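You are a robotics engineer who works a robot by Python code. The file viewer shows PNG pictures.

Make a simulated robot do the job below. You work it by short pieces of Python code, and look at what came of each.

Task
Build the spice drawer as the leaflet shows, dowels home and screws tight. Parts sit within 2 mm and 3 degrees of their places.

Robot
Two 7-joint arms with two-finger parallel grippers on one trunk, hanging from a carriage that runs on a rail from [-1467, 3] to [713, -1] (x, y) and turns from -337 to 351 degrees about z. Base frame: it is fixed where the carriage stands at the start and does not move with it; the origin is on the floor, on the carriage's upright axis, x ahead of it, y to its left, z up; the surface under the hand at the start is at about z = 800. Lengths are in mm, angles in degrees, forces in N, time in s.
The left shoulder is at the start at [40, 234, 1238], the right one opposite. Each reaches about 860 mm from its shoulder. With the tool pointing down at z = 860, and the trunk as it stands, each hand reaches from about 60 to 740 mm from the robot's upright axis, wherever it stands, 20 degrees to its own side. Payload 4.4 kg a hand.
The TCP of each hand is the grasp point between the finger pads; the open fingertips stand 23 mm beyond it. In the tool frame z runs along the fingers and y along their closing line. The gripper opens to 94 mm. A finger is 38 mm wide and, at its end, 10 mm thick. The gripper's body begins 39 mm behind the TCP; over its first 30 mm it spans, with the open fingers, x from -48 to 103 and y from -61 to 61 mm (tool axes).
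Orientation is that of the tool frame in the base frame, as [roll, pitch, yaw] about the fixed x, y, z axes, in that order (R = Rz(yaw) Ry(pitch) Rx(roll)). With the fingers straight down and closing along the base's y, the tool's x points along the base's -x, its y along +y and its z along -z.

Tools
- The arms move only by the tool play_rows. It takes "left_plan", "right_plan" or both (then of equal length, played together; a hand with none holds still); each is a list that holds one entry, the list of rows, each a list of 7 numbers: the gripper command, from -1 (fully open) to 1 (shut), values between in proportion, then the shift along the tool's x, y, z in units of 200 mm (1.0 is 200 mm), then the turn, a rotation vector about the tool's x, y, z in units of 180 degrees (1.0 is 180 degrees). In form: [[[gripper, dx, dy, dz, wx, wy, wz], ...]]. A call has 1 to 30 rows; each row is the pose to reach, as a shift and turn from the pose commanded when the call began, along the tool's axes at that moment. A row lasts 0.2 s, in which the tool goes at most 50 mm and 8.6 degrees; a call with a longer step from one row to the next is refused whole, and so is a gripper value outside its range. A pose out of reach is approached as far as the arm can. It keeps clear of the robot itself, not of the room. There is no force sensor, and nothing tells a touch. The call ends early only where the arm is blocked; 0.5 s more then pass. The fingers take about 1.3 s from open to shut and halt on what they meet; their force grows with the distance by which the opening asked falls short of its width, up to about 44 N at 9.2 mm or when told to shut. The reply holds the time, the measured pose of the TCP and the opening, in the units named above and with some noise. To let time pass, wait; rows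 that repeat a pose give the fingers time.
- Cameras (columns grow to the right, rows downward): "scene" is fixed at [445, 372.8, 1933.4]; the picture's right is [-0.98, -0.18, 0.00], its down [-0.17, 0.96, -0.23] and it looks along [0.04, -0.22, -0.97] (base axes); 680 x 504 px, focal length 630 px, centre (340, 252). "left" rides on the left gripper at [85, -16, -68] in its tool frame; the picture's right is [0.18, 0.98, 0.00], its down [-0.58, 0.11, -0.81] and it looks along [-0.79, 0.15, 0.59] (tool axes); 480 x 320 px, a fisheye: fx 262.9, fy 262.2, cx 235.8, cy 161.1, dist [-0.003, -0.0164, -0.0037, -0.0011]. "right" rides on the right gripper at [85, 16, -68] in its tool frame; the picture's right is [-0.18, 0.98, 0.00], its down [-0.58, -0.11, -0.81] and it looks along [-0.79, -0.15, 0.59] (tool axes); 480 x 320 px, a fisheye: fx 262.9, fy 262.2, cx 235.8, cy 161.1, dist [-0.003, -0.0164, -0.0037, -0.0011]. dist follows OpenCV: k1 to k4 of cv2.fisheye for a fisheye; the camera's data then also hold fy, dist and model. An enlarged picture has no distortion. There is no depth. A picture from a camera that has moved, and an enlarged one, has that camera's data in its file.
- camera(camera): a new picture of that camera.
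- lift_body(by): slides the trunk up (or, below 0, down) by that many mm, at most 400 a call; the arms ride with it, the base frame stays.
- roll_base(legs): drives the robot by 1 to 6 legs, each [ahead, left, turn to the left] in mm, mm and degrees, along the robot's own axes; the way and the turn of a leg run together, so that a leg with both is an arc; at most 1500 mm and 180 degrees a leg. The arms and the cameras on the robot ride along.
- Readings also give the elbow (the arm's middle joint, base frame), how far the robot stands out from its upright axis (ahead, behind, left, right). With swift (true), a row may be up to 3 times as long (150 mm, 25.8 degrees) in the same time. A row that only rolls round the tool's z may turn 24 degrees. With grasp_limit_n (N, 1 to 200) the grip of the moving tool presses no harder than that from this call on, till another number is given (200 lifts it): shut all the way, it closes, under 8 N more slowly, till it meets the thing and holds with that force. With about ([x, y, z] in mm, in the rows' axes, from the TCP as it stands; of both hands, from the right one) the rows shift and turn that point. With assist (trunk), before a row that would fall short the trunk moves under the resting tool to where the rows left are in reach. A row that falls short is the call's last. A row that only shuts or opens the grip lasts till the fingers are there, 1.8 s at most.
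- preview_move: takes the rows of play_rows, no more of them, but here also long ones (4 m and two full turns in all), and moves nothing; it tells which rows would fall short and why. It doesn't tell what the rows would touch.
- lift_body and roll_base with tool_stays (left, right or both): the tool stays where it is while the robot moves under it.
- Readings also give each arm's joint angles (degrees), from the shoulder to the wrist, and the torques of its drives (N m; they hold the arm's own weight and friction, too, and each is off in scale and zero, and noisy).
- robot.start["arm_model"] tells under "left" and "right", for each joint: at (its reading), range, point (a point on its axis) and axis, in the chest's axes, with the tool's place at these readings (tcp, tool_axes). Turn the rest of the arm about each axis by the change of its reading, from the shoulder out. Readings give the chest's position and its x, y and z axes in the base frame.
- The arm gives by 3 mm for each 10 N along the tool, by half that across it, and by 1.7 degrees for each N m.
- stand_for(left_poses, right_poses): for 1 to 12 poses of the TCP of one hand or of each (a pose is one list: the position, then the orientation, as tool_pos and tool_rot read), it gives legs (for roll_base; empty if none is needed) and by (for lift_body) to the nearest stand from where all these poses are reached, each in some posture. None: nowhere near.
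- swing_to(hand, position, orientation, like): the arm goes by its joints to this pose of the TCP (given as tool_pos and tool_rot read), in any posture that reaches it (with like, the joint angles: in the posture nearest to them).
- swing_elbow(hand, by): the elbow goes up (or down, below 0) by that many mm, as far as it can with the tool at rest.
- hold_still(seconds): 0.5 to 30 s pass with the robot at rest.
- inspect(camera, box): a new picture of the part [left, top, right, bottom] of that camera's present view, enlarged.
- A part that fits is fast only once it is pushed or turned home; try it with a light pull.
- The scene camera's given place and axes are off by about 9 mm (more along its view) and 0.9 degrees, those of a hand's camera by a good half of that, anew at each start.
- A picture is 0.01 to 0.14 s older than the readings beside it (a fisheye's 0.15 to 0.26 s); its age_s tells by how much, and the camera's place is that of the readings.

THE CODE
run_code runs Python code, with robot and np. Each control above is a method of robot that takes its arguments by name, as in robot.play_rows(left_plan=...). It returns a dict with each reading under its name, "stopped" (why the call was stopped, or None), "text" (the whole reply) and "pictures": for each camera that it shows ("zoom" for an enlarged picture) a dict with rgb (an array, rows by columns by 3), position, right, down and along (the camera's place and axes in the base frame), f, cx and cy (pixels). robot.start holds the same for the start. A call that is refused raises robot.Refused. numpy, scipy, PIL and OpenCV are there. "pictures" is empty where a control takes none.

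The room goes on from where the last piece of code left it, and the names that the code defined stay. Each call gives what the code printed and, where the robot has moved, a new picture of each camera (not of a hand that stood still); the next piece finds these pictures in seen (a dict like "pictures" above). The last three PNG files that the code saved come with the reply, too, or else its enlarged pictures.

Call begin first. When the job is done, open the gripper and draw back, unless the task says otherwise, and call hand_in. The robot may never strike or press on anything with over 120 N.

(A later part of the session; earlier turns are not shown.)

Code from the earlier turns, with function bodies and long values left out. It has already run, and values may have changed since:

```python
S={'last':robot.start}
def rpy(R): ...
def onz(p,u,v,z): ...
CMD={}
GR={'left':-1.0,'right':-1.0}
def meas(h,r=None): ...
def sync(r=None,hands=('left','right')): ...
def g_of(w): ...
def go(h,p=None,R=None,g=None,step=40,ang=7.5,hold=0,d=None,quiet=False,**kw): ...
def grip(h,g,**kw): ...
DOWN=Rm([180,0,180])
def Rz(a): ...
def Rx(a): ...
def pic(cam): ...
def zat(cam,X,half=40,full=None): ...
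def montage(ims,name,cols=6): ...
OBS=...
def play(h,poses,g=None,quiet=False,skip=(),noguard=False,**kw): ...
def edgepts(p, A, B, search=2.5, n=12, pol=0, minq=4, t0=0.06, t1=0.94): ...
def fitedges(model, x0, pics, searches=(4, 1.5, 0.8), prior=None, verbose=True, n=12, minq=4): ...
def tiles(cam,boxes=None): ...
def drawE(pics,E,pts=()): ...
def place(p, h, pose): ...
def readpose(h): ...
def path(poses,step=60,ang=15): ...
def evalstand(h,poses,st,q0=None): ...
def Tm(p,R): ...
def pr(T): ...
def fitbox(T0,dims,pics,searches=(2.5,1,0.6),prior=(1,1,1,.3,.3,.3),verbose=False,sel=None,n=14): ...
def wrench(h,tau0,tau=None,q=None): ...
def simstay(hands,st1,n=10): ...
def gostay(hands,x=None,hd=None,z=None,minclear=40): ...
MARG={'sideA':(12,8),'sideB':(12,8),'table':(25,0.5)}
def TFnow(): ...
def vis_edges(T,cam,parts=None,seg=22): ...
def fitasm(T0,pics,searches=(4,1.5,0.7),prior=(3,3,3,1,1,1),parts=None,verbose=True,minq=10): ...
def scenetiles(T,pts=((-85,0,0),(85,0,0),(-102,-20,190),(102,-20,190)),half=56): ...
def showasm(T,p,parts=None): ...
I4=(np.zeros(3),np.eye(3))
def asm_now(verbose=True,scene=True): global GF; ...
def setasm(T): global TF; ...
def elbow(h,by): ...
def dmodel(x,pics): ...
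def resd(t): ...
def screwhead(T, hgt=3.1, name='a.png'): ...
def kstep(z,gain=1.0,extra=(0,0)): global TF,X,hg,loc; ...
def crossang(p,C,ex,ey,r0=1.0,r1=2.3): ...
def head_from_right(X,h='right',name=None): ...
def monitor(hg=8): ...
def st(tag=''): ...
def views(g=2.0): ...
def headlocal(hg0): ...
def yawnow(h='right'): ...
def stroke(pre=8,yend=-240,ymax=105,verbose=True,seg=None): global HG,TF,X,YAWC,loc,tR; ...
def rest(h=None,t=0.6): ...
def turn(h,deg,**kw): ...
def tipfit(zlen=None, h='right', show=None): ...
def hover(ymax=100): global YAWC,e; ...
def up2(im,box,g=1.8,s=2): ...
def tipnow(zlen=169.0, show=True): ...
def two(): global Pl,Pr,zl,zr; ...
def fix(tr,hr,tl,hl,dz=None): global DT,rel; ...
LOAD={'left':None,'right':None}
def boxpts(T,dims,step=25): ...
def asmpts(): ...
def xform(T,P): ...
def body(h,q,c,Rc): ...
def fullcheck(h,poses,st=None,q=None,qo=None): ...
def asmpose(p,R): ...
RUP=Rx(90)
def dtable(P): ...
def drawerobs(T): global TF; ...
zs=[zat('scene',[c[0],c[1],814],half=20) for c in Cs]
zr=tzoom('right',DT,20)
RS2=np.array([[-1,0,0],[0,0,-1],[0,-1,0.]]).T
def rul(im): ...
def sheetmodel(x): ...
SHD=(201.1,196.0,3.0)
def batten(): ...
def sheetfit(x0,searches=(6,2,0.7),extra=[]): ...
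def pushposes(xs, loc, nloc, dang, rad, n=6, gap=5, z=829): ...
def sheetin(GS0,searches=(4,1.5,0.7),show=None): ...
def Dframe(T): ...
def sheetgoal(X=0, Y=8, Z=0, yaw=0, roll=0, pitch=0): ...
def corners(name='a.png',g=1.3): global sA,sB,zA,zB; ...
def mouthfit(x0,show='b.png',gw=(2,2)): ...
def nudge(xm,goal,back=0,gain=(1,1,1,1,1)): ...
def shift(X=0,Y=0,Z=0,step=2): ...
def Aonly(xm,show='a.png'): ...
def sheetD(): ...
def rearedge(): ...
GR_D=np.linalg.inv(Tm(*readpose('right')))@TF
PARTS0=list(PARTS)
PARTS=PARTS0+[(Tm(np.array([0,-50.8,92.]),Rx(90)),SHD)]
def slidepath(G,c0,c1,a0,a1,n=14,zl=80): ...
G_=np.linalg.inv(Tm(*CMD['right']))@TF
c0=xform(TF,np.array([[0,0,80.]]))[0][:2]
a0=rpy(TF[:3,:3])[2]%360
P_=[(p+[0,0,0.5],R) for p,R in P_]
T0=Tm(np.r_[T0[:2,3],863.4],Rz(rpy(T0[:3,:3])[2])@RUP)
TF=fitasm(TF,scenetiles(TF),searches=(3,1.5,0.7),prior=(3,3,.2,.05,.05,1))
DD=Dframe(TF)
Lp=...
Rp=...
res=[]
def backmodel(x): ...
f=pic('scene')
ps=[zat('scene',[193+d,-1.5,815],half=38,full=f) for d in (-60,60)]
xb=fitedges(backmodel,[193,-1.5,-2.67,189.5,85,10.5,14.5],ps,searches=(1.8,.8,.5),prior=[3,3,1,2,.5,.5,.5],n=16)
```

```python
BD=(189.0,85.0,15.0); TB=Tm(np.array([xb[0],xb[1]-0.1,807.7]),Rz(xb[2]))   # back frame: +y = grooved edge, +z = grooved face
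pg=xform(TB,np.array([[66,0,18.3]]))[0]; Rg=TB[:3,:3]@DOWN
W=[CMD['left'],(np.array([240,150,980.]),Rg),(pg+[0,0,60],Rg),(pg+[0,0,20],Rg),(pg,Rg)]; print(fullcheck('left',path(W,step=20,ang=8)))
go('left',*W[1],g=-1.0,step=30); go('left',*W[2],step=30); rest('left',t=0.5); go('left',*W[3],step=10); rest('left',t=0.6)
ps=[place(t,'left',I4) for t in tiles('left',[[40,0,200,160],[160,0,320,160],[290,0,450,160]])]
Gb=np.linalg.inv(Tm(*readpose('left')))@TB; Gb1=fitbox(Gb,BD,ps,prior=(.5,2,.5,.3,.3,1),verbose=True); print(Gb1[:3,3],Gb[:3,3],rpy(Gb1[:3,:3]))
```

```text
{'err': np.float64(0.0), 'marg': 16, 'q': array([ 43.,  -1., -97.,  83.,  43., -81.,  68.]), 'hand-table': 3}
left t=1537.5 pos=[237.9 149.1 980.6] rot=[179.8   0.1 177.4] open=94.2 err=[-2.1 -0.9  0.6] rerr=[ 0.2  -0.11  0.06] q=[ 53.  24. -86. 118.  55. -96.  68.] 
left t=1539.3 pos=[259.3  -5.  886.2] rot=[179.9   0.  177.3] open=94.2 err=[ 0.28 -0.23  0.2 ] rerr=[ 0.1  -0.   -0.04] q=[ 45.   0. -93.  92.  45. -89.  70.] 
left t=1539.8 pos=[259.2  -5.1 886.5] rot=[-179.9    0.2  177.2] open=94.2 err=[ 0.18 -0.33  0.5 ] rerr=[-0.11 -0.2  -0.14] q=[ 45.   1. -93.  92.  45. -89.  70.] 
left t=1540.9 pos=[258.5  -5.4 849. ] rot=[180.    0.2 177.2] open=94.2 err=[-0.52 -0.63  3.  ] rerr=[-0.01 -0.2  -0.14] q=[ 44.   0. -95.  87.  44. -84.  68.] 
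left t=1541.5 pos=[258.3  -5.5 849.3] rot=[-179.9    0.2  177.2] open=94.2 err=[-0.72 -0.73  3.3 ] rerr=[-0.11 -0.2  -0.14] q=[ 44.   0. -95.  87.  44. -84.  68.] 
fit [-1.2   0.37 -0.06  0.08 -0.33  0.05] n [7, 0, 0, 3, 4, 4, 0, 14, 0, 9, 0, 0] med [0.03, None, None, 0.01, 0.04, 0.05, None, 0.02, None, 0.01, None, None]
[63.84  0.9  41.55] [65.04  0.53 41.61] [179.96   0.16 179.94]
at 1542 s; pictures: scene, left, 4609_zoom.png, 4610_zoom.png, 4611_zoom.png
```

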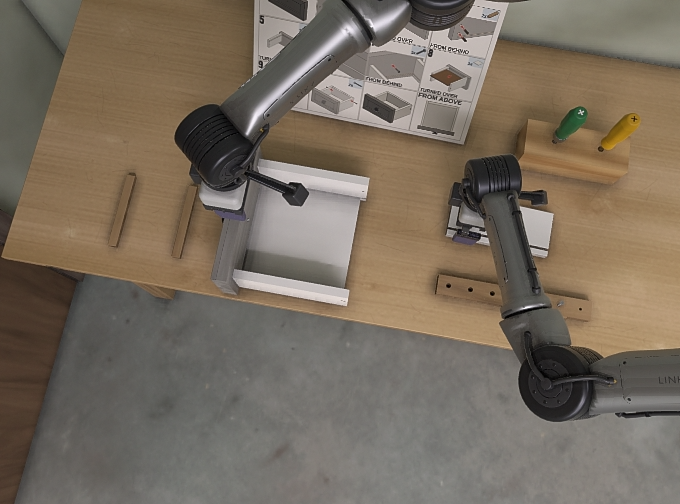

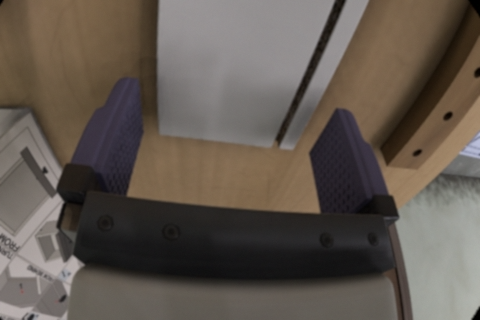

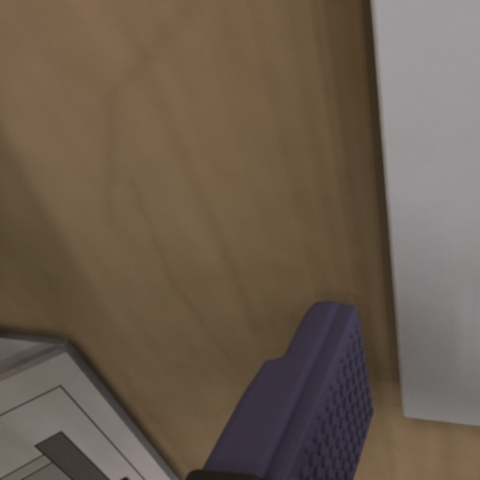

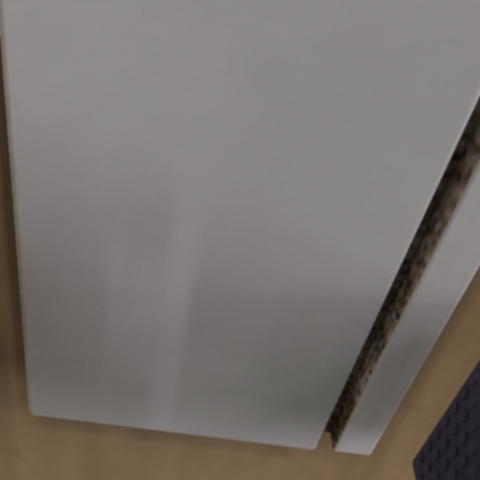

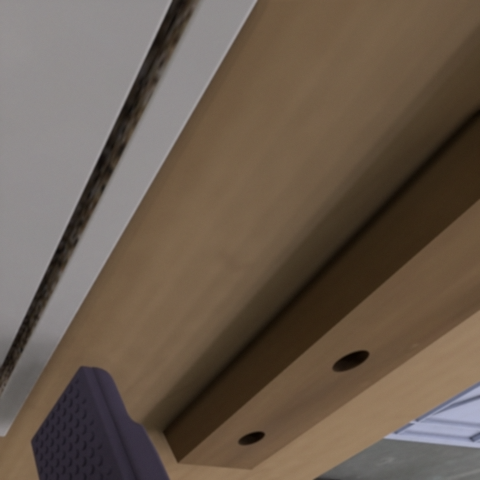

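```python
go('left',pg+[0,0.4,-1.5],step=6,skip=('table',)); rest('left',t=0.5)
grip('left',1.0,skip=('table',)); rest('left',t=0.5); GBl=np.linalg.inv(Tm(*readpose('left')))@TB; GBl[1,3]=0; print(GBl[:3,3])
LOAD['left']=xform(GBl,boxpts(np.eye(4),BD,15))
go('left',d=[0,0,40],step=8,quiet=True,skip=('table',))
W=[CMD['left'],(np.array([261,20,950.]),Rg),(np.array([340,225,985.]),RS2)]; c_=fullcheck('left',path(W,step=20,ang=8)); print(c_)
go('left',*W[1],step=20,quiet=True); go('left',*W[2],step=20,ang=5); rest('left',t=0.6)
ps=[place(t,'left',I4) for t in tiles('left',[[40,0,200,160],[160,0,320,160],[290,0,450,160]])]
GBl=fitbox(GBl,BD,ps,prior=(1,.5,1,.5,1.5,.5),verbose=True); print(GBl[:3,3],rpy(GBl[:3,:3]))
TB=Tm(*readpose('left'))@GBl; print(TB[:3,3],rpy(TB[:3,:3]))
```

```text
left t=1542.7 pos=[258.5  -5.3 826. ] rot=[-179.9    0.2  177.2] open=94.2 err=[-0.52 -0.93  1.5 ] rerr=[-0.11 -0.2  -0.14] q=[ 42.  -1. -96.  83.  42. -82.  67.] 
left t=1543.2 pos=[258.7  -5.  825.8] rot=[-179.9    0.2  177.2] open=94.2 err=[-0.32 -0.63  1.3 ] rerr=[-0.11 -0.2  -0.14] q=[ 42.  -1. -96.  83.  42. -82.  67.] 
left t=1544.4 pos=[258.7  -5.  825.8] rot=[180.    0.2 177.2] open=84.5 err=[-0.32 -0.63  1.3 ] rerr=[-0.01 -0.2  -0.14] q=[ 42.  -1. -96.  83.  42. -82.  67.] 
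left t=1544.9 pos=[258.7  -5.  825.8] rot=[-179.9    0.2  177.2] open=84.5 err=[-0.32 -0.63  1.3 ] rerr=[-0.11 -0.2  -0.14] q=[ 42.  -1. -96.  83.  42. -82.  67.] 
[65.78  0.   19.14]
{'err': np.float64(0.0), 'marg': 18, 'q': array([ 31.,  25., -46.,  74., 130., -79.,  -7.]), 'hand-table': 42, 'load-table': 38}
left t=1552.8 pos=[339.3 225.2 985.8] rot=[-89.7   0.  179.8] open=84.5 err=[-0.7  0.2  0.8] rerr=[-0.3  0.  -0.2] q=[ 30.  24. -44.  74. 128. -80.  -6.] 
left t=1553.4 pos=[338.9 225.1 985.6] rot=[-89.8   0.  179.8] open=84.5 err=[-1.1  0.1  0.6] rerr=[-0.2  0.  -0.2] q=[ 30.  24. -44.  74. 128. -80.  -6.] 
fit [0.   0.15 0.96 0.01 0.01 0.12] n [3, 0, 0, 0, 0, 0, 0, 0, 0, 5, 0, 0] med [0.03, None, None, None, None, None, None, None, None, 0.03, None, None]
[65.78  0.15 20.1 ] [-179.96   -0.12 -179.95]
[273.42 204.94 986.08] [-90.12  -0.02  -0.26]
at 1553 s; pictures: scene, left, 4623_zoom.png, 4624_zoom.png, 4625_zoom.png
```

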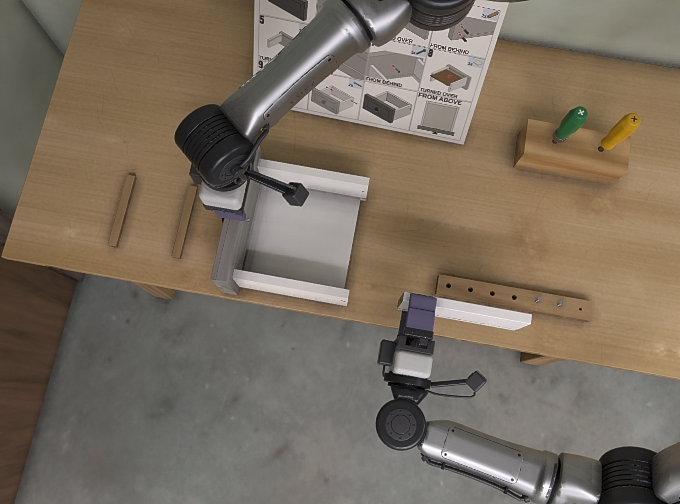

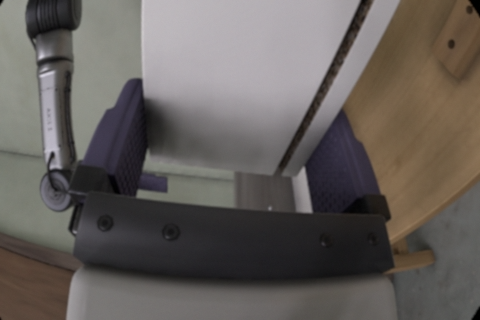

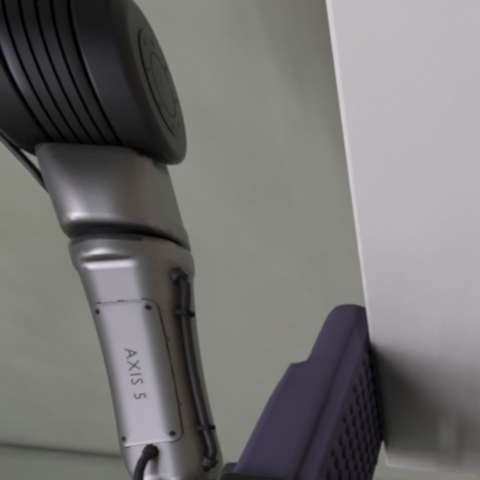

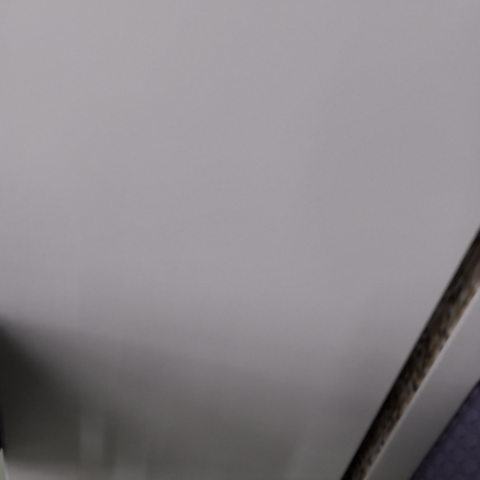

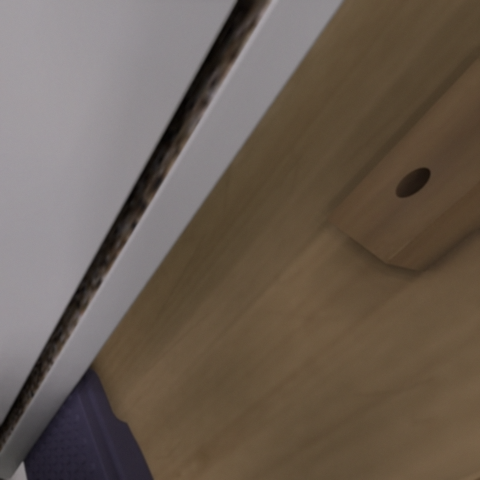

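```python
f=pic('scene'); ps=[zat('scene',xform(TB,np.array([[d,0,0.]]))[0],half=42,full=f) for d in (-55,55)]
TB=fitbox(TB,BD,ps,prior=(2,2,.3,.2,.2,1),verbose=True); print(TB[:3,3],rpy(TB[:3,:3]))
Rh=Rz(rpy(TB[:3,:3])[2])@DOWN; ph=xform(TB,np.array([[-6,-42.5+15,0]]))[0]
W=[CMD['right'],(np.array([450,130,1130.]),Rh),(ph+[0,0,90],Rh),(ph+[0,0,45],Rh),(ph,Rh)]; GR['right']=g_of(40); c_=fullcheck('right',path(W,step=20)); print(c_)
go('right',*W[1],g=g_of(40),step=35,quiet=True); go('right',*W[2],step=30,quiet=True); go('right',*W[3],step=12); rest(t=0.5)
```

```text
fit [-0.    0.94 -0.53 -0.24 -0.28  0.29] n [8, 8, 7, 14, 0, 0, 14, 0, 0, 7, 4, 5, 0, 14, 14, 0, 14, 13] med [0.11, 0.12, 0.01, 0.05, None, None, 0.02, None, None, 0.07, 0.2, 0.07, None, 0.06, 0.07, None, 0.05, 0.06]
[273.42 205.88 985.54] [-90.36  -0.3    0.03]
{'err': np.float64(0.0), 'marg': 25, 'q': array([  88.,    2., -115.,  101.,  -97.,   66.,  -60.]), 'other': 6, 'otherload': 13}
right t=1558.5 pos=[ 269.   203.9 1058.2] rot=[ 179.9   -0.1 -179.8] open=39.6 err=[ 1.73 -2.15  0.19] rerr=[0.1  0.1  0.17] q=[  91.    4. -111.  104.  -94.   69.  -60.]
at 1559 s; pictures: scene, right, 4629_zoom.png, 4630_zoom.png
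```

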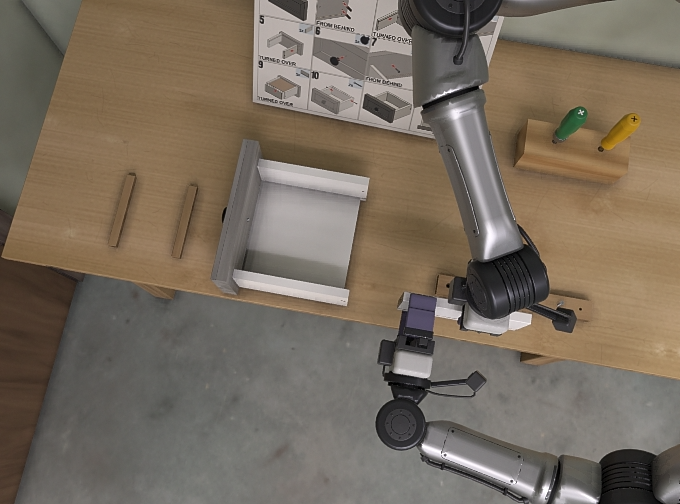

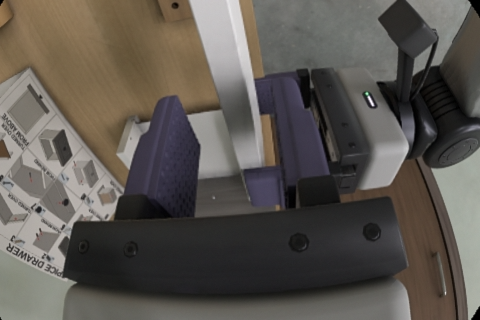

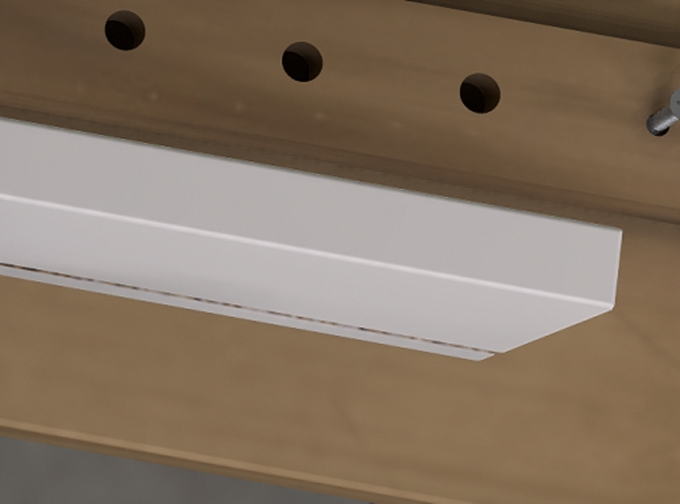

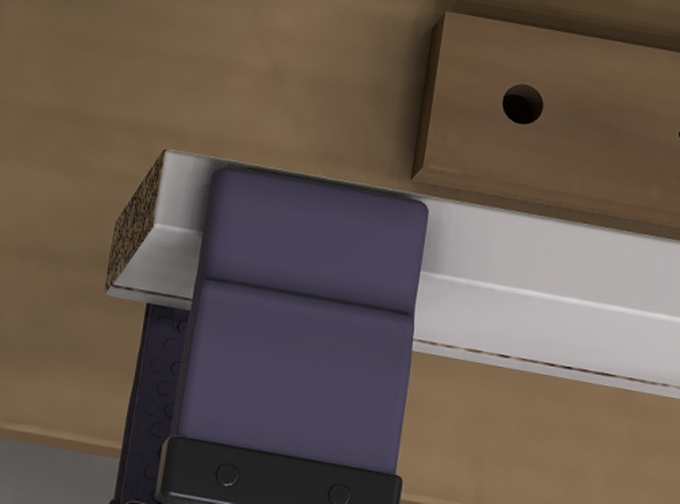

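```python
go('right',ph+[-2,1,3],step=8); rest(t=0.5); grip('right',1.0); rest(t=0.5); print(S['last']['right_opening'])
assert 13.5<S['last']['right_opening']<16
GB=np.linalg.inv(Tm(*readpose('right')))@TB; GB[1,3]=0
grip('left',-1.0); rest('left',t=0.5); LOAD['left']=None
go('left',d=[0,80,0],step=10); rest('left',t=0.5)
LOAD['right']=xform(GB,boxpts(np.eye(4),BD,12)); print(GB)
TB=Tm(*readpose('right'))@GB
f=pic('scene'); ps=[zat('scene',xform(TB,np.array([[d,0,0.]]))[0],half=42,full=f) for d in (-55,55)]+[zat('left',xform(TB,np.array([[d,e_,7.5]]))[0],half=60,full=pic('left')) for d,e_ in ((80,0),(20,30))]
TB=fitbox(TB,BD,ps,prior=(2,2,1,.5,.5,1),verbose=True); print(TB[:3,3],rpy(TB[:3,:3])); GB=np.linalg.inv(Tm(*readpose('right')))@TB; print(GB[:3,3],rpy(GB[:3,:3]))
```

```text
right t=1560.7 pos=[ 266.7  204.8 1015.7] rot=[ 179.9   -0.1 -179.8] open=39.6 err=[ 1.43 -2.25 -0.31] rerr=[0.1  0.1  0.17] q=[  88.    2. -114.  101.  -97.   66.  -60.] 
right t=1562.1 pos=[ 266.6  205.  1015.4] rot=[ 180.    -0.1 -179.9] open=14.5 err=[ 1.33 -2.05 -0.61] rerr=[-0.    0.1   0.07] q=[  88.    2. -114.  101.  -97.   66.  -60.] 
14.4
left t=1563.2 pos=[340.  225.2 986.1] rot=[ -90.     0.1 -179.7] open=93.6 err=[0.  0.2 1.1] rerr=[ 0.  -0.1  0.3] q=[ 30.  24. -45.  74. 129. -79.  -6.] 
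left t=1563.7 pos=[339.9 225.  986. ] rot=[ -90.     0.  -179.8] open=93.6 err=[-0.1  0.   1. ] rerr=[-0.   0.   0.2] q=[ 30.  24. -45.  74. 129. -79.  -6.] 
left t=1565.7 pos=[339.7 303.9 985.2] rot=[ -90.     0.  -179.8] open=93.6 err=[-0.3 -1.1  0.2] rerr=[-0.   0.   0.2] q=[ 33.  28. -42.  66. 132. -89. -10.] 
left t=1566.2 pos=[339.7 303.5 985.1] rot=[ -90.     0.  -179.8] open=93.6 err=[-0.3 -1.5  0.1] rerr=[-0.   0.   0.2] q=[ 33.  28. -42.  66. 132. -89. -10.] 
[[-1.   -0.01 -0.   -6.96]
 [-0.   -0.01  1.    0.  ]
 [-0.01  1.    0.01 30.66]
 [ 0.    0.    0.    1.  ]]
fit [-0.11  0.08 -0.31  0.26  0.01  0.27] n [0, 3, 1, 14, 0, 0, 7, 0, 0, 4, 1, 7, 0, 14, 14, 0, 14, 14, 4, 0, 0, 14, 0, 2, 0, 5] med [None, 0.05, 0.04, 0.05, None, None, 0.19, None, None, 0.14, 0.44, 0.01, None, 0.04, 0.06, None, 0.03, 0.11, 0.06, None, None, 0.31, None, 0.75, None, 0.52]
[273.48 204.97 985.75] [-90.06  -0.24   0.42]
[-6.84  0.08 30.97] [ 89.86   0.34 179.83]
at 1566 s; pictures: scene, right, left, 4648_zoom.png, 4650_zoom.png, 4652_zoom.png
```

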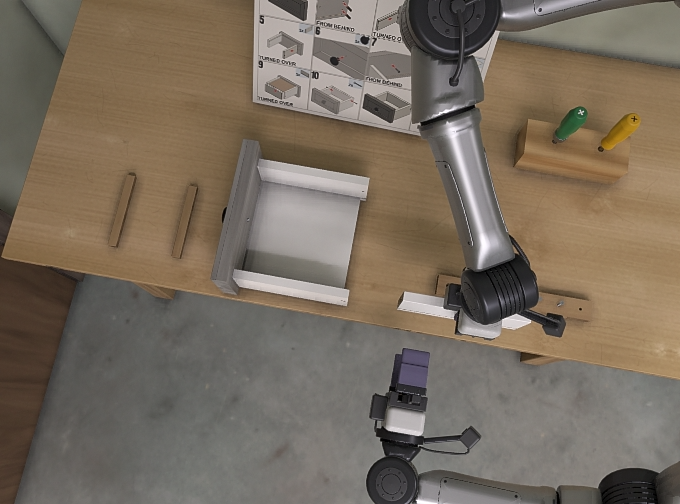

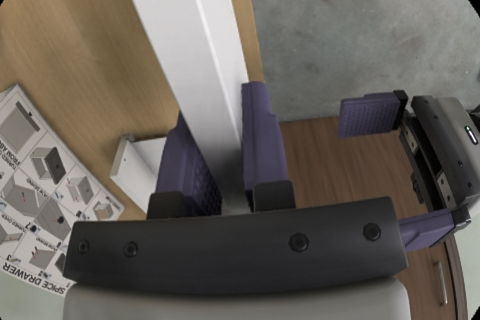

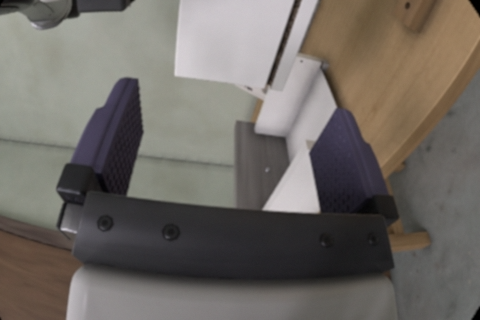

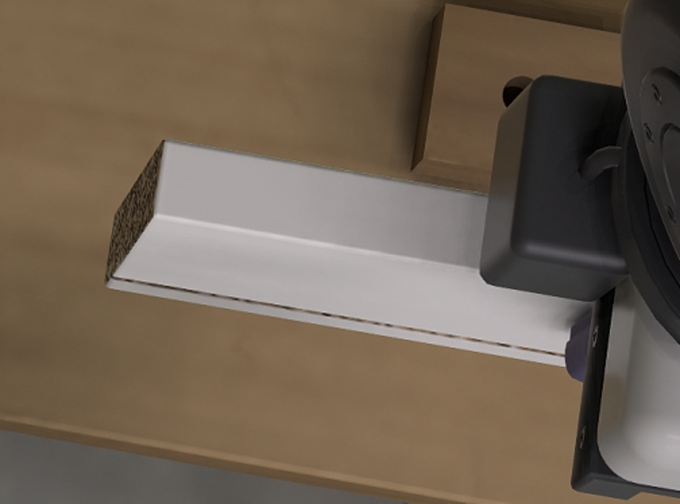

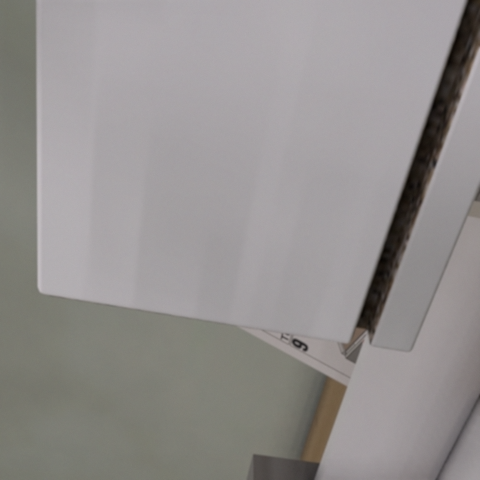

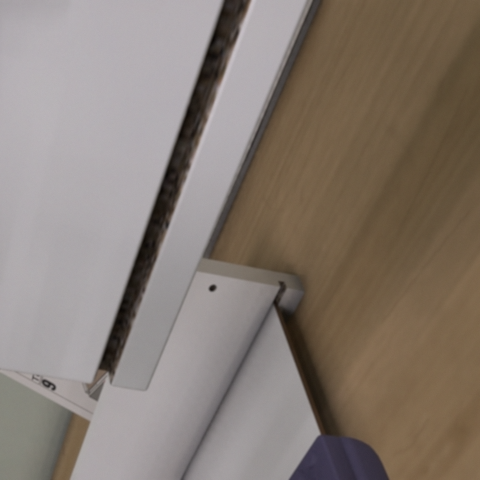

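```python
RB=np.array([[-1,0,0],[0,0,-1],[0,-1,0.]]).T
def backgoal(X=0,Y=-7.5,Z=0,yaw=0): return DD@Tm(np.array([X,Y,30+Z],float),Rz(yaw)@RB)
GBi=np.linalg.inv(GB)
def bpose(T): return pr(T@GBi)
go('left',[300,330,930],step=25,quiet=True)
W=[CMD['right'],bpose(Tm(np.array([300,120,990.]),Rz(-30)@TB[:3,:3])),bpose(backgoal(0,70,120)),bpose(backgoal(0,35,40)),bpose(backgoal(0,25.5,4))]; c_=fullcheck('right',path(W,step=10,ang=4)); print(c_)
assert min(v for k,v in c_.items() if k in('load-drawer','load-other','other','load-leaflet','arm-wall','hand-drawer'))>10 if any(k in c_ for k in('load-drawer','other')) else True
for w in W[1:4]: go('right',*w,step=25,ang=6,quiet=True)
go('right',*W[4],step=8); rest(t=0.5)
W=[CMD['left'],(np.array([335,290,850.]),RS2)]; print(fullcheck('left',path(W))); go('left',*W[1],step=25); rest('left',t=0.5)
TB=Tm(*readpose('right'))@GB
f=pic('scene'); ps=[zat('scene',xform(TB,np.array([[d,-20,10.]]))[0],half=25,full=f) for d in (-90,90)]; zl=zat('left',xform(TB,np.array([[-94,0,10.]]))[0],half=50)
montage([np.rot90(zl['rgb'],-1),ps[0]['rgb'][12:492,100:580],ps[1]['rgb'][12:492,100:580]],'a.png',cols=2)
```

```text
{'err': np.float64(0.1), 'marg': 25, 'q': array([  73.,   19., -116.,   83., -104.,   57.,    2.]), 'hand-table': 55, 'hand-drawer': 42, 'load-table': 5, 'load-drawer': 17}
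right t=1574.7 pos=[423.6  95.1 877.8] rot=[179.8  -0.2  89.7] open=14.4 err=[ 0.96 -1.33 -0.26] rerr=[-0.17 -0.05 -0.05] q=[  73.   19. -116.   82. -104.   58.    2.] 
{'err': np.float64(0.2), 'marg': 14, 'q': array([  39.,   12.,  -47.,   22.,  126., -101.,  -37.]), 'hand-table': 49}
left t=1576.5 pos=[335.5 289.8 848.9] rot=[ -89.9    0.1 -179.8] open=93.6 err=[ 0.5 -0.2 -1.1] rerr=[-0.1 -0.1  0.2] q=[  39.   11.  -48.   20.  126. -102.  -38.] 
left t=1577.0 pos=[335.  290.2 848.7] rot=[ -90.     0.  -179.8] open=93.6 err=[ 0.   0.2 -1.3] rerr=[-0.   0.   0.2] q=[  39.   11.  -48.   20.  126. -102.  -38.]
at 1577 s; pictures: scene, right, left, a.png
```

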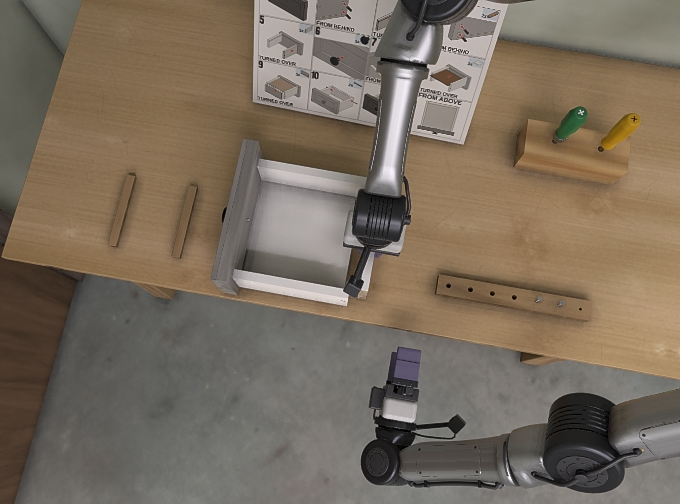

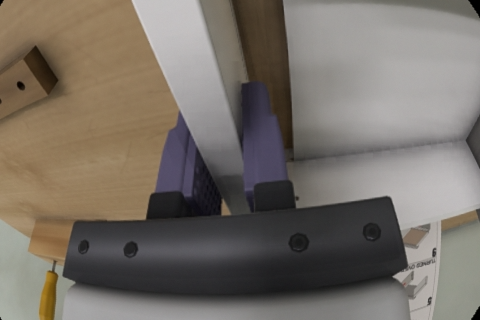

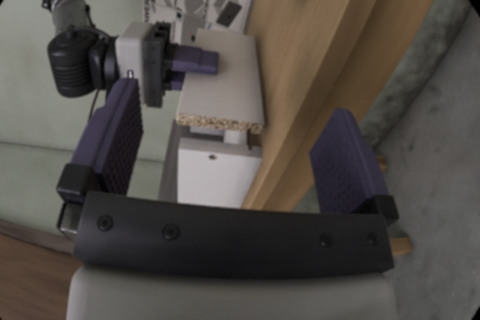

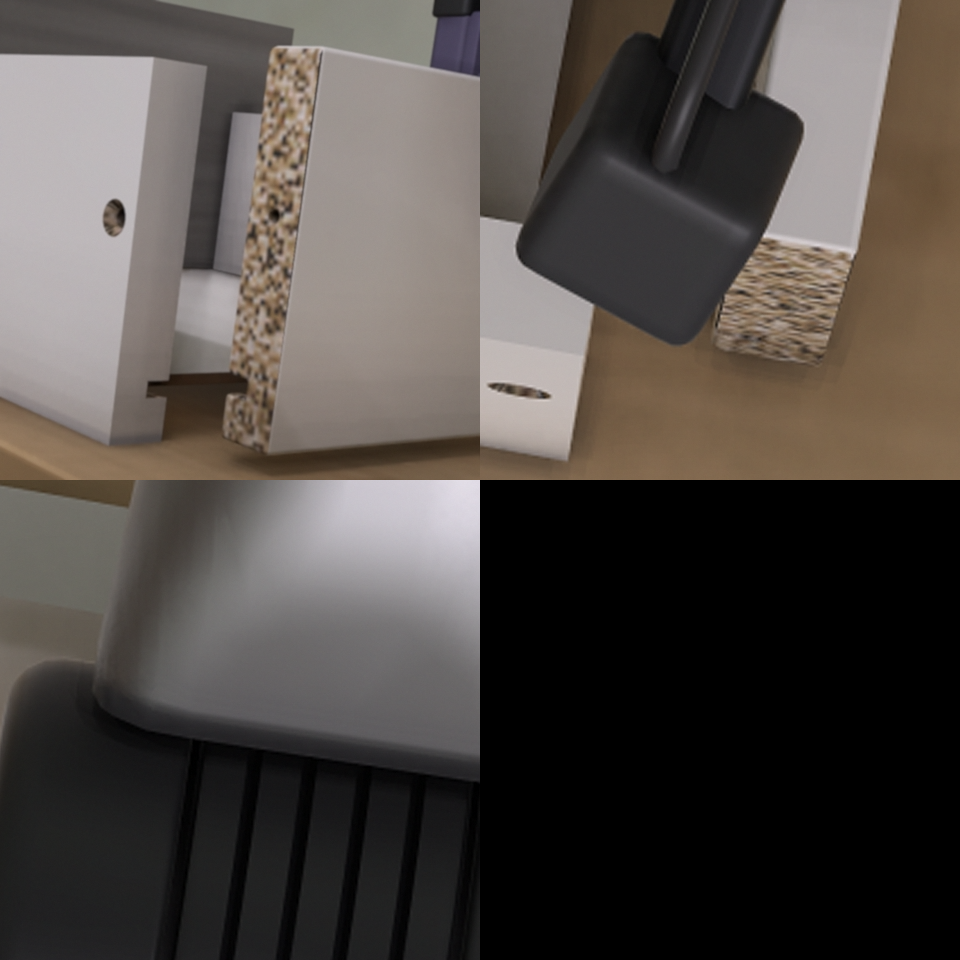

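```python
MARG['drawer']=(15,6)
def rgo(T,step=3): go('right',*bpose(T),step=step,ang=1.5,quiet=True,skip=('drawer','table')); rest(t=0.6)
rgo(backgoal(-2,14,3,-1.6)); tR=S['last']['right_joint torques']
for z_ in (0.5,-1.5,-3):
    rgo(backgoal(-2,14,z_,-1.6)); F=wrench('right',tR)[0]; print(z_,F,meas('right')[0]-CMD['right'][0])
    if F[2]<-2.5: break
ZC=z_
def blook(name='a.png'):
    global zl,zs,zr
    zl=zat('left',xform(DD,np.array([[95,0,30.]]))[0],half=50); zs=zat('scene',xform(DD,np.array([[95,-5,40.]]))[0],half=20); zr=zat('right',xform(DD,np.array([[-95,-8,5.]]))[0],half=25)
    zl2=zat('left',xform(DD,np.array([[95,0,0.]]))[0],half=20)
    montage([np.rot90(zl['rgb'],-1),zs['rgb'][12:492,100:580],np.rot90(zl2['rgb'],-1),zr['rgb']],name,cols=2)
blook()
```

```text
0.5 [ 0.45 -0.76  0.33] [ 0.87 -1.12 -0.36]
-1.5 [ 0.24 -1.1  -0.25] [ 2.57 -0.52  0.94]
-3 [ 0.59 -0.31 -2.92] [ 2.67 -0.52  2.44]
at 1582 s; pictures: scene, right, a.png
```

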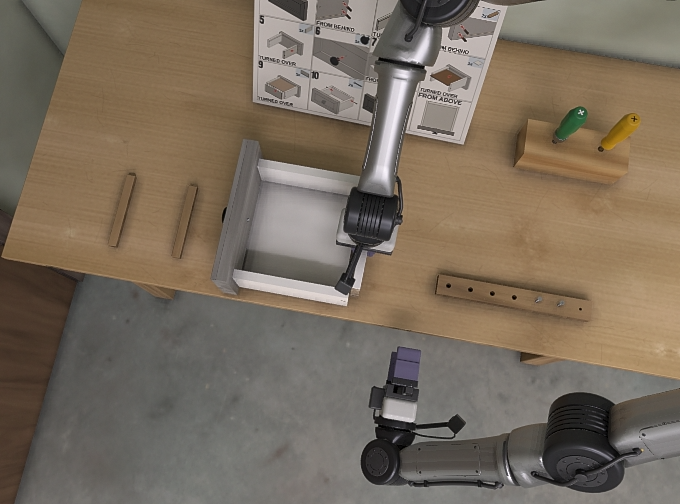

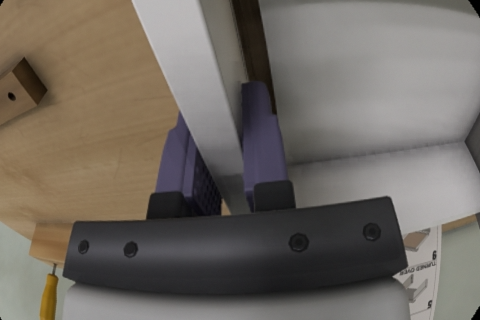

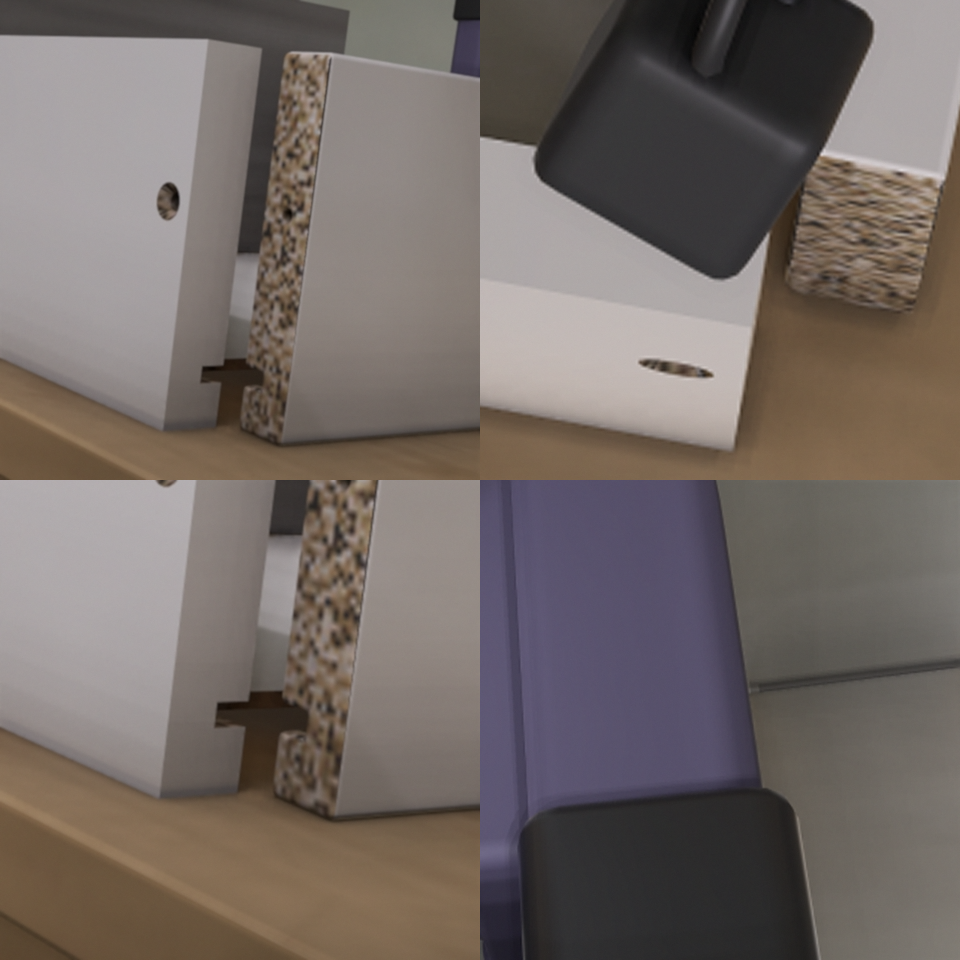

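```python
Di=np.linalg.inv(DD)
for nm,uv,z_ in (('back bottom',(532,323),800.2),('back top',(565,192),885.2),('side bottom',(355,462),800.2),('side top',(372,338),885.2)): print(nm,xform(Di,onz(zs,*uv,z_)[None])[0])
TB=Tm(*readpose('right'))@GB; print((Di@TB)[:3,3],rpy((Di@TB)[:3,:3]@RB.T))
```

```text
back bottom [ 90.41  17.53 -12.9 ]
back top [90.77 17.68 72.1 ]
side bottom [109.85   0.4  -12.92]
side top [109.91   0.23  72.08]
[-2.83 11.81 29.68] [ 0.14  0.18 -1.26]
at 1582 s; pictures: none, as the robot has not moved
```

```python
rgo(backgoal(-0.5,9,-2.5,-3.0)); 
def dpose():
    T=fitasm(TF,scenetiles(TF,pts=((-85,0,0),(85,0,0),(-102,-20,150))),searches=(3,1.2,0.6),prior=(3,3,.05,.01,.01,1),verbose=False,parts=None); return T
T1=dpose(); print((Di@Dframe(T1))[:3,3],rpy((Di@Dframe(T1))[:3,:3]))
rgo(backgoal(2.5,9,-2.5,-3.0),step=1.5); T1=dpose(); print((Di@Dframe(T1))[:3,3],rpy((Di@Dframe(T1))[:3,:3]))
TB=Tm(*readpose('right'))@GB; print((Di@TB)[:3,3],rpy((Di@TB)[:3,:3]@RB.T)); blook()
```

```text
[-0.08 -0.06  0.  ] [0.   0.   0.03]
[-0.08 -0.06  0.  ] [0.   0.   0.03]
[ 0.4   6.18 29.75] [-0.31  0.17 -3.09]
at 1585 s; pictures: scene, right, a.png
```

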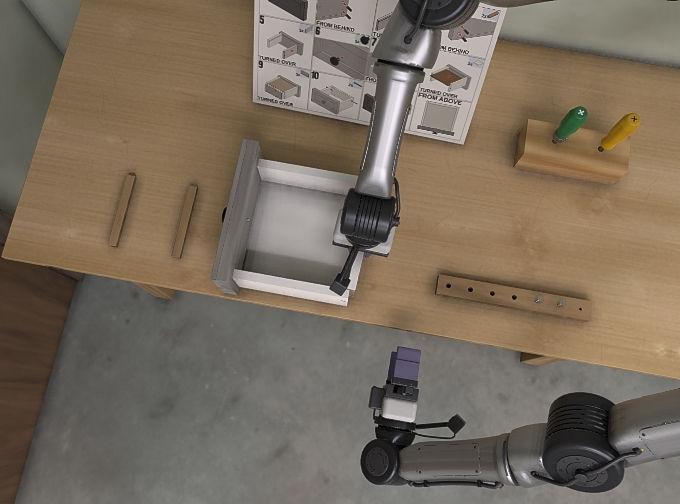

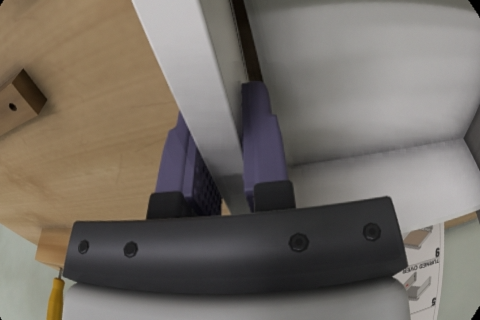

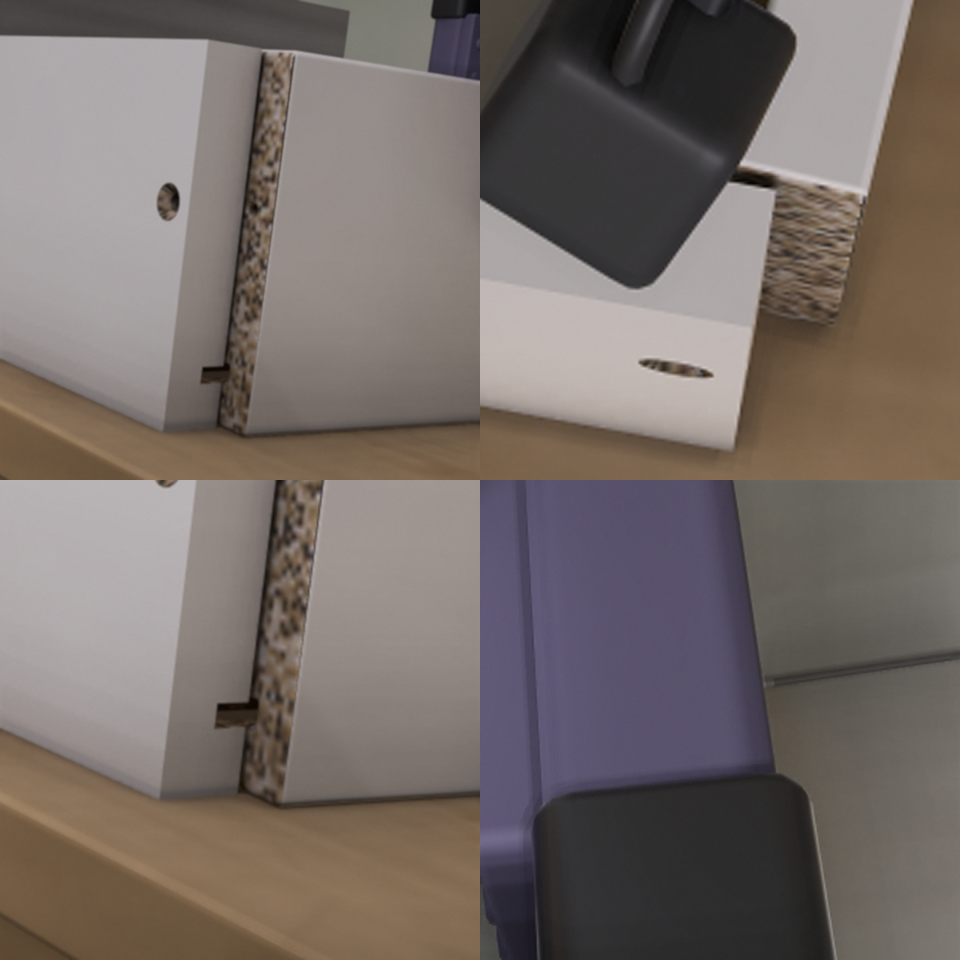

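```python
rgo(backgoal(4.6,9,-2.5,-3.0),step=1.2); T1=dpose(); print((Di@Dframe(T1))[:3,3],rpy((Di@Dframe(T1))[:3,:3]))
tR=S['last']['right_joint torques']
rgo(backgoal(4.6,5.5,-2.5,-1.4),step=1.2); rgo(backgoal(4.4,2.2,-2.5,0),step=1.2); T1=dpose(); print((Di@Dframe(T1))[:3,3],rpy((Di@Dframe(T1))[:3,:3]),wrench('right',tR)[:2])
TB=Tm(*readpose('right'))@GB; print((Di@TB)[:3,3],rpy((Di@TB)[:3,:3]@RB.T)); blook()
```

```text
[-0.02 -0.05  0.02] [0.   0.   0.02]
[0.98 0.05 0.01] [ 0.    0.   -0.21] (array([-0.68, -2.13,  0.66]), array([ 0.22, -0.1 ,  0.03]))
[ 2.45 -0.06 29.51] [-0.04  0.16  0.01]
at 1589 s; pictures: scene, right, a.png
```

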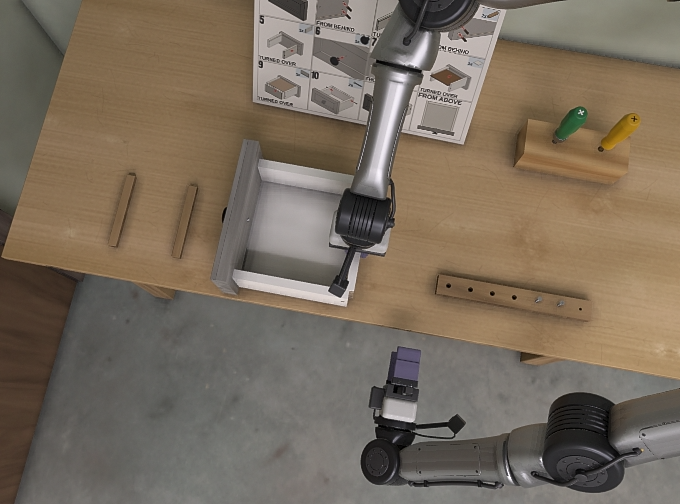

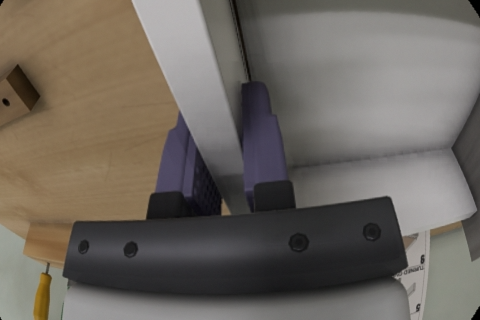

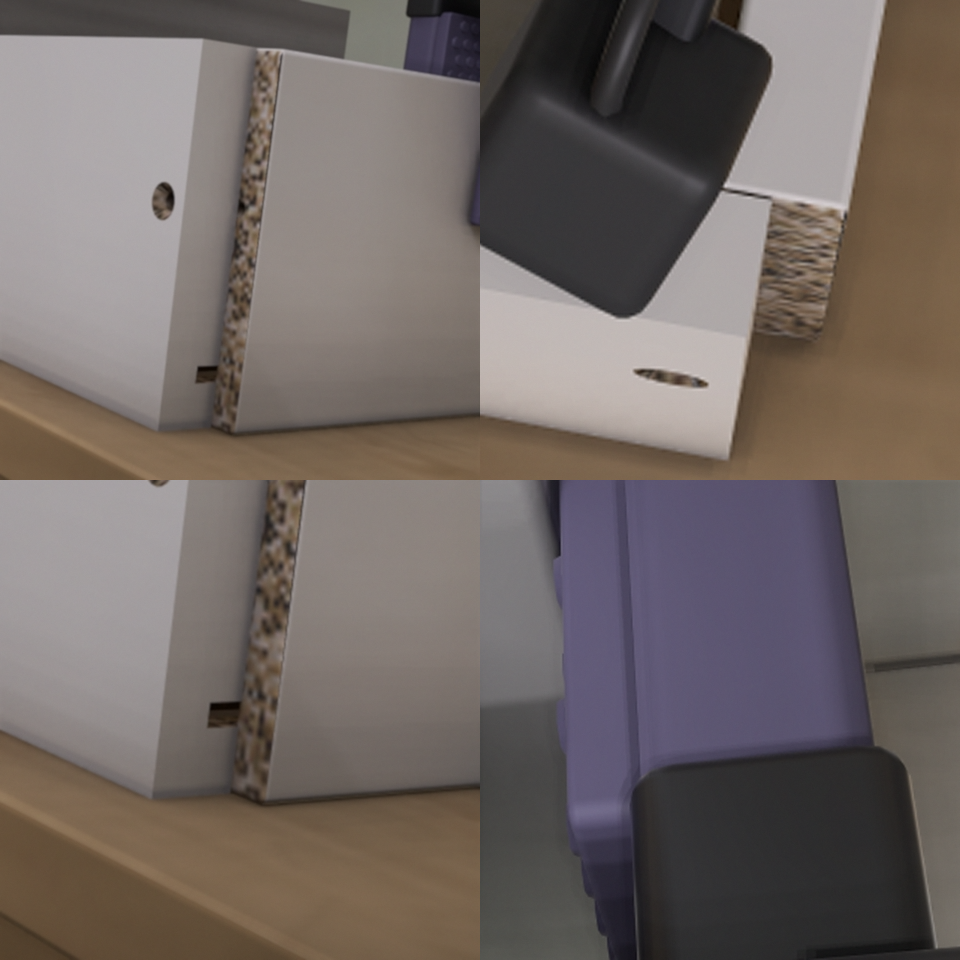

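```python
rgo(backgoal(3.8,-2,-2.5,-0.2),step=1.2); T1=dpose(); print((Di@Dframe(T1))[:3,3],rpy((Di@Dframe(T1))[:3,:3]),wrench('right',tR)[:2])
rgo(backgoal(3.8,-5.2,-2.5,-0.2),step=1.2); T1=dpose(); print((Di@Dframe(T1))[:3,3],rpy((Di@Dframe(T1))[:3,:3]),wrench('right',tR)[:2])
TB=Tm(*readpose('right'))@GB; print((Di@TB)[:3,3],rpy((Di@TB)[:3,:3]@RB.T)); blook()
```

```text
[ 1.69 -0.06  0.01] [ 0.    0.   -0.37] (array([-1.06, -2.89,  3.61]), array([ 0.28, -0.23, -0.01]))
[ 1.68 -0.06  0.01] [ 0.    0.   -0.37] (array([-1.02, -1.37,  2.91]), array([ 0.03, -0.02,  0.04]))
[ 2.16 -7.43 29.66] [-0.19  0.21  0.08]
at 1592 s; pictures: scene, right, a.png
```

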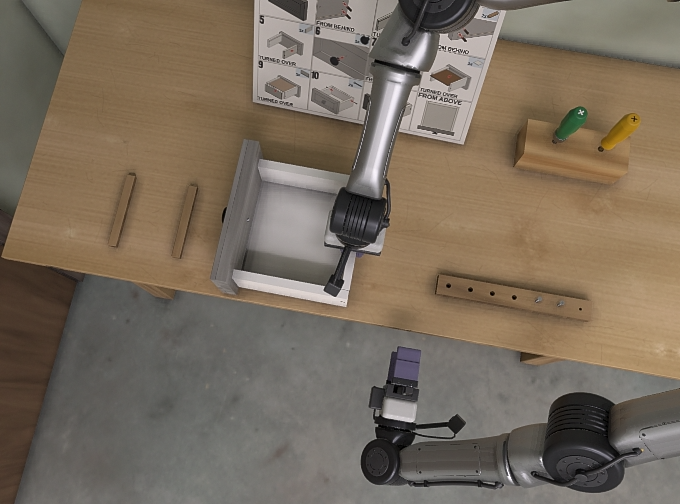

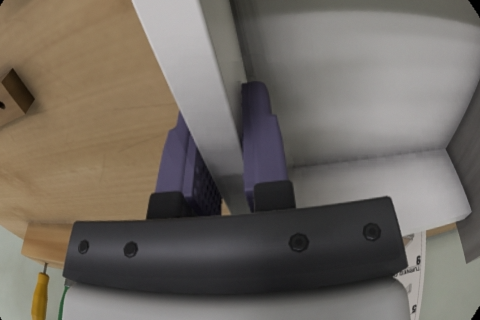

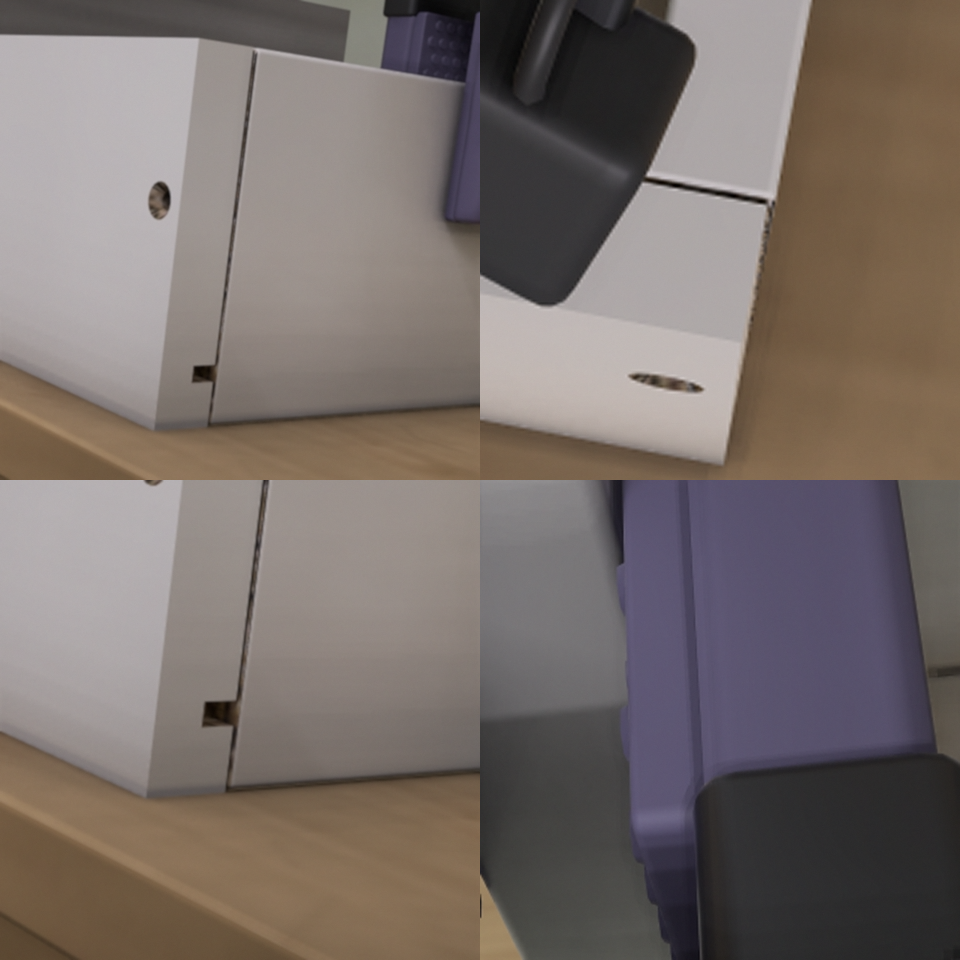

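```python
rgo(backgoal(3.6,-6.0,-2.5,-0.3),step=1.2); T1=dpose(); print((Di@Dframe(T1))[:3,3],rpy((Di@Dframe(T1))[:3,:3]))
grip('right',g_of(36),skip=('drawer','table')); rest(t=0.5); LOAD['right']=None
go('right',d=[0,0,70],step=8,quiet=True,skip=('drawer','table')); go('right',[620,60,1080],step=30,quiet=True); rest(t=0.5)
TF=fitasm(TF,scenetiles(TF),searches=(3,1.2,0.6),prior=(3,3,.05,.01,.01,1)); DD=Dframe(TF); Di=np.linalg.inv(DD); drawerobs(TF)
def ends(name='a.png'):
    global zeB,zeA
    f=pic('scene'); zeB=zat('scene',xform(DD,np.array([[95,-7,60.]]))[0],half=20,full=f); zeA=zat('scene',xform(DD,np.array([[-95,-7,60.]]))[0],half=20,full=f)
    out=[]
    for z,s in ((zeB,1),(zeA,-1)):
        def Yof(X0,X1,Y):
            ob=edgepts(z,*xform(DD,np.array([[s*X0,Y,72.2],[s*X1,Y,72.2]])),search=2,n=5,minq=6); return np.median([xform(Di,(o+d*(885.2-o[2])/d[2])[None])[0,1] for o,d in ob]) if ob else np.nan
        out.append((round(Yof(97,109,0),2),round(Yof(78,93,0),2),round(Yof(78,93,-15),2)))
    print('B: side end, back rear, back front',out[0],' A:',out[1])
    montage([zeB['rgb'],zeA['rgb']],name)
ends()
```

```text
[ 1.68 -0.06  0.01] [ 0.    0.   -0.37]
right t=1594.0 pos=[455.8  99.  872.4] rot=[179.8  -0.2  89.9] open=35.6 err=[ 1.62 -0.99  0.83] rerr=[-0.17 -0.05  0.45] q=[  72.   18. -114.   75. -101.   57.   -6.] 
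asm fit [-0.01  0.34  0.01  0.    0.   -0.42] n 191 inl 167 sd [0.04 0.04 0.06 0.01 0.01 0.02]
B: side end, back rear, back front (np.float64(0.72), np.float64(0.74), np.float64(-14.6))  A: (np.float64(0.28), np.float64(0.62), np.float64(-15.95))
at 1599 s; pictures: scene, right, a.png
```

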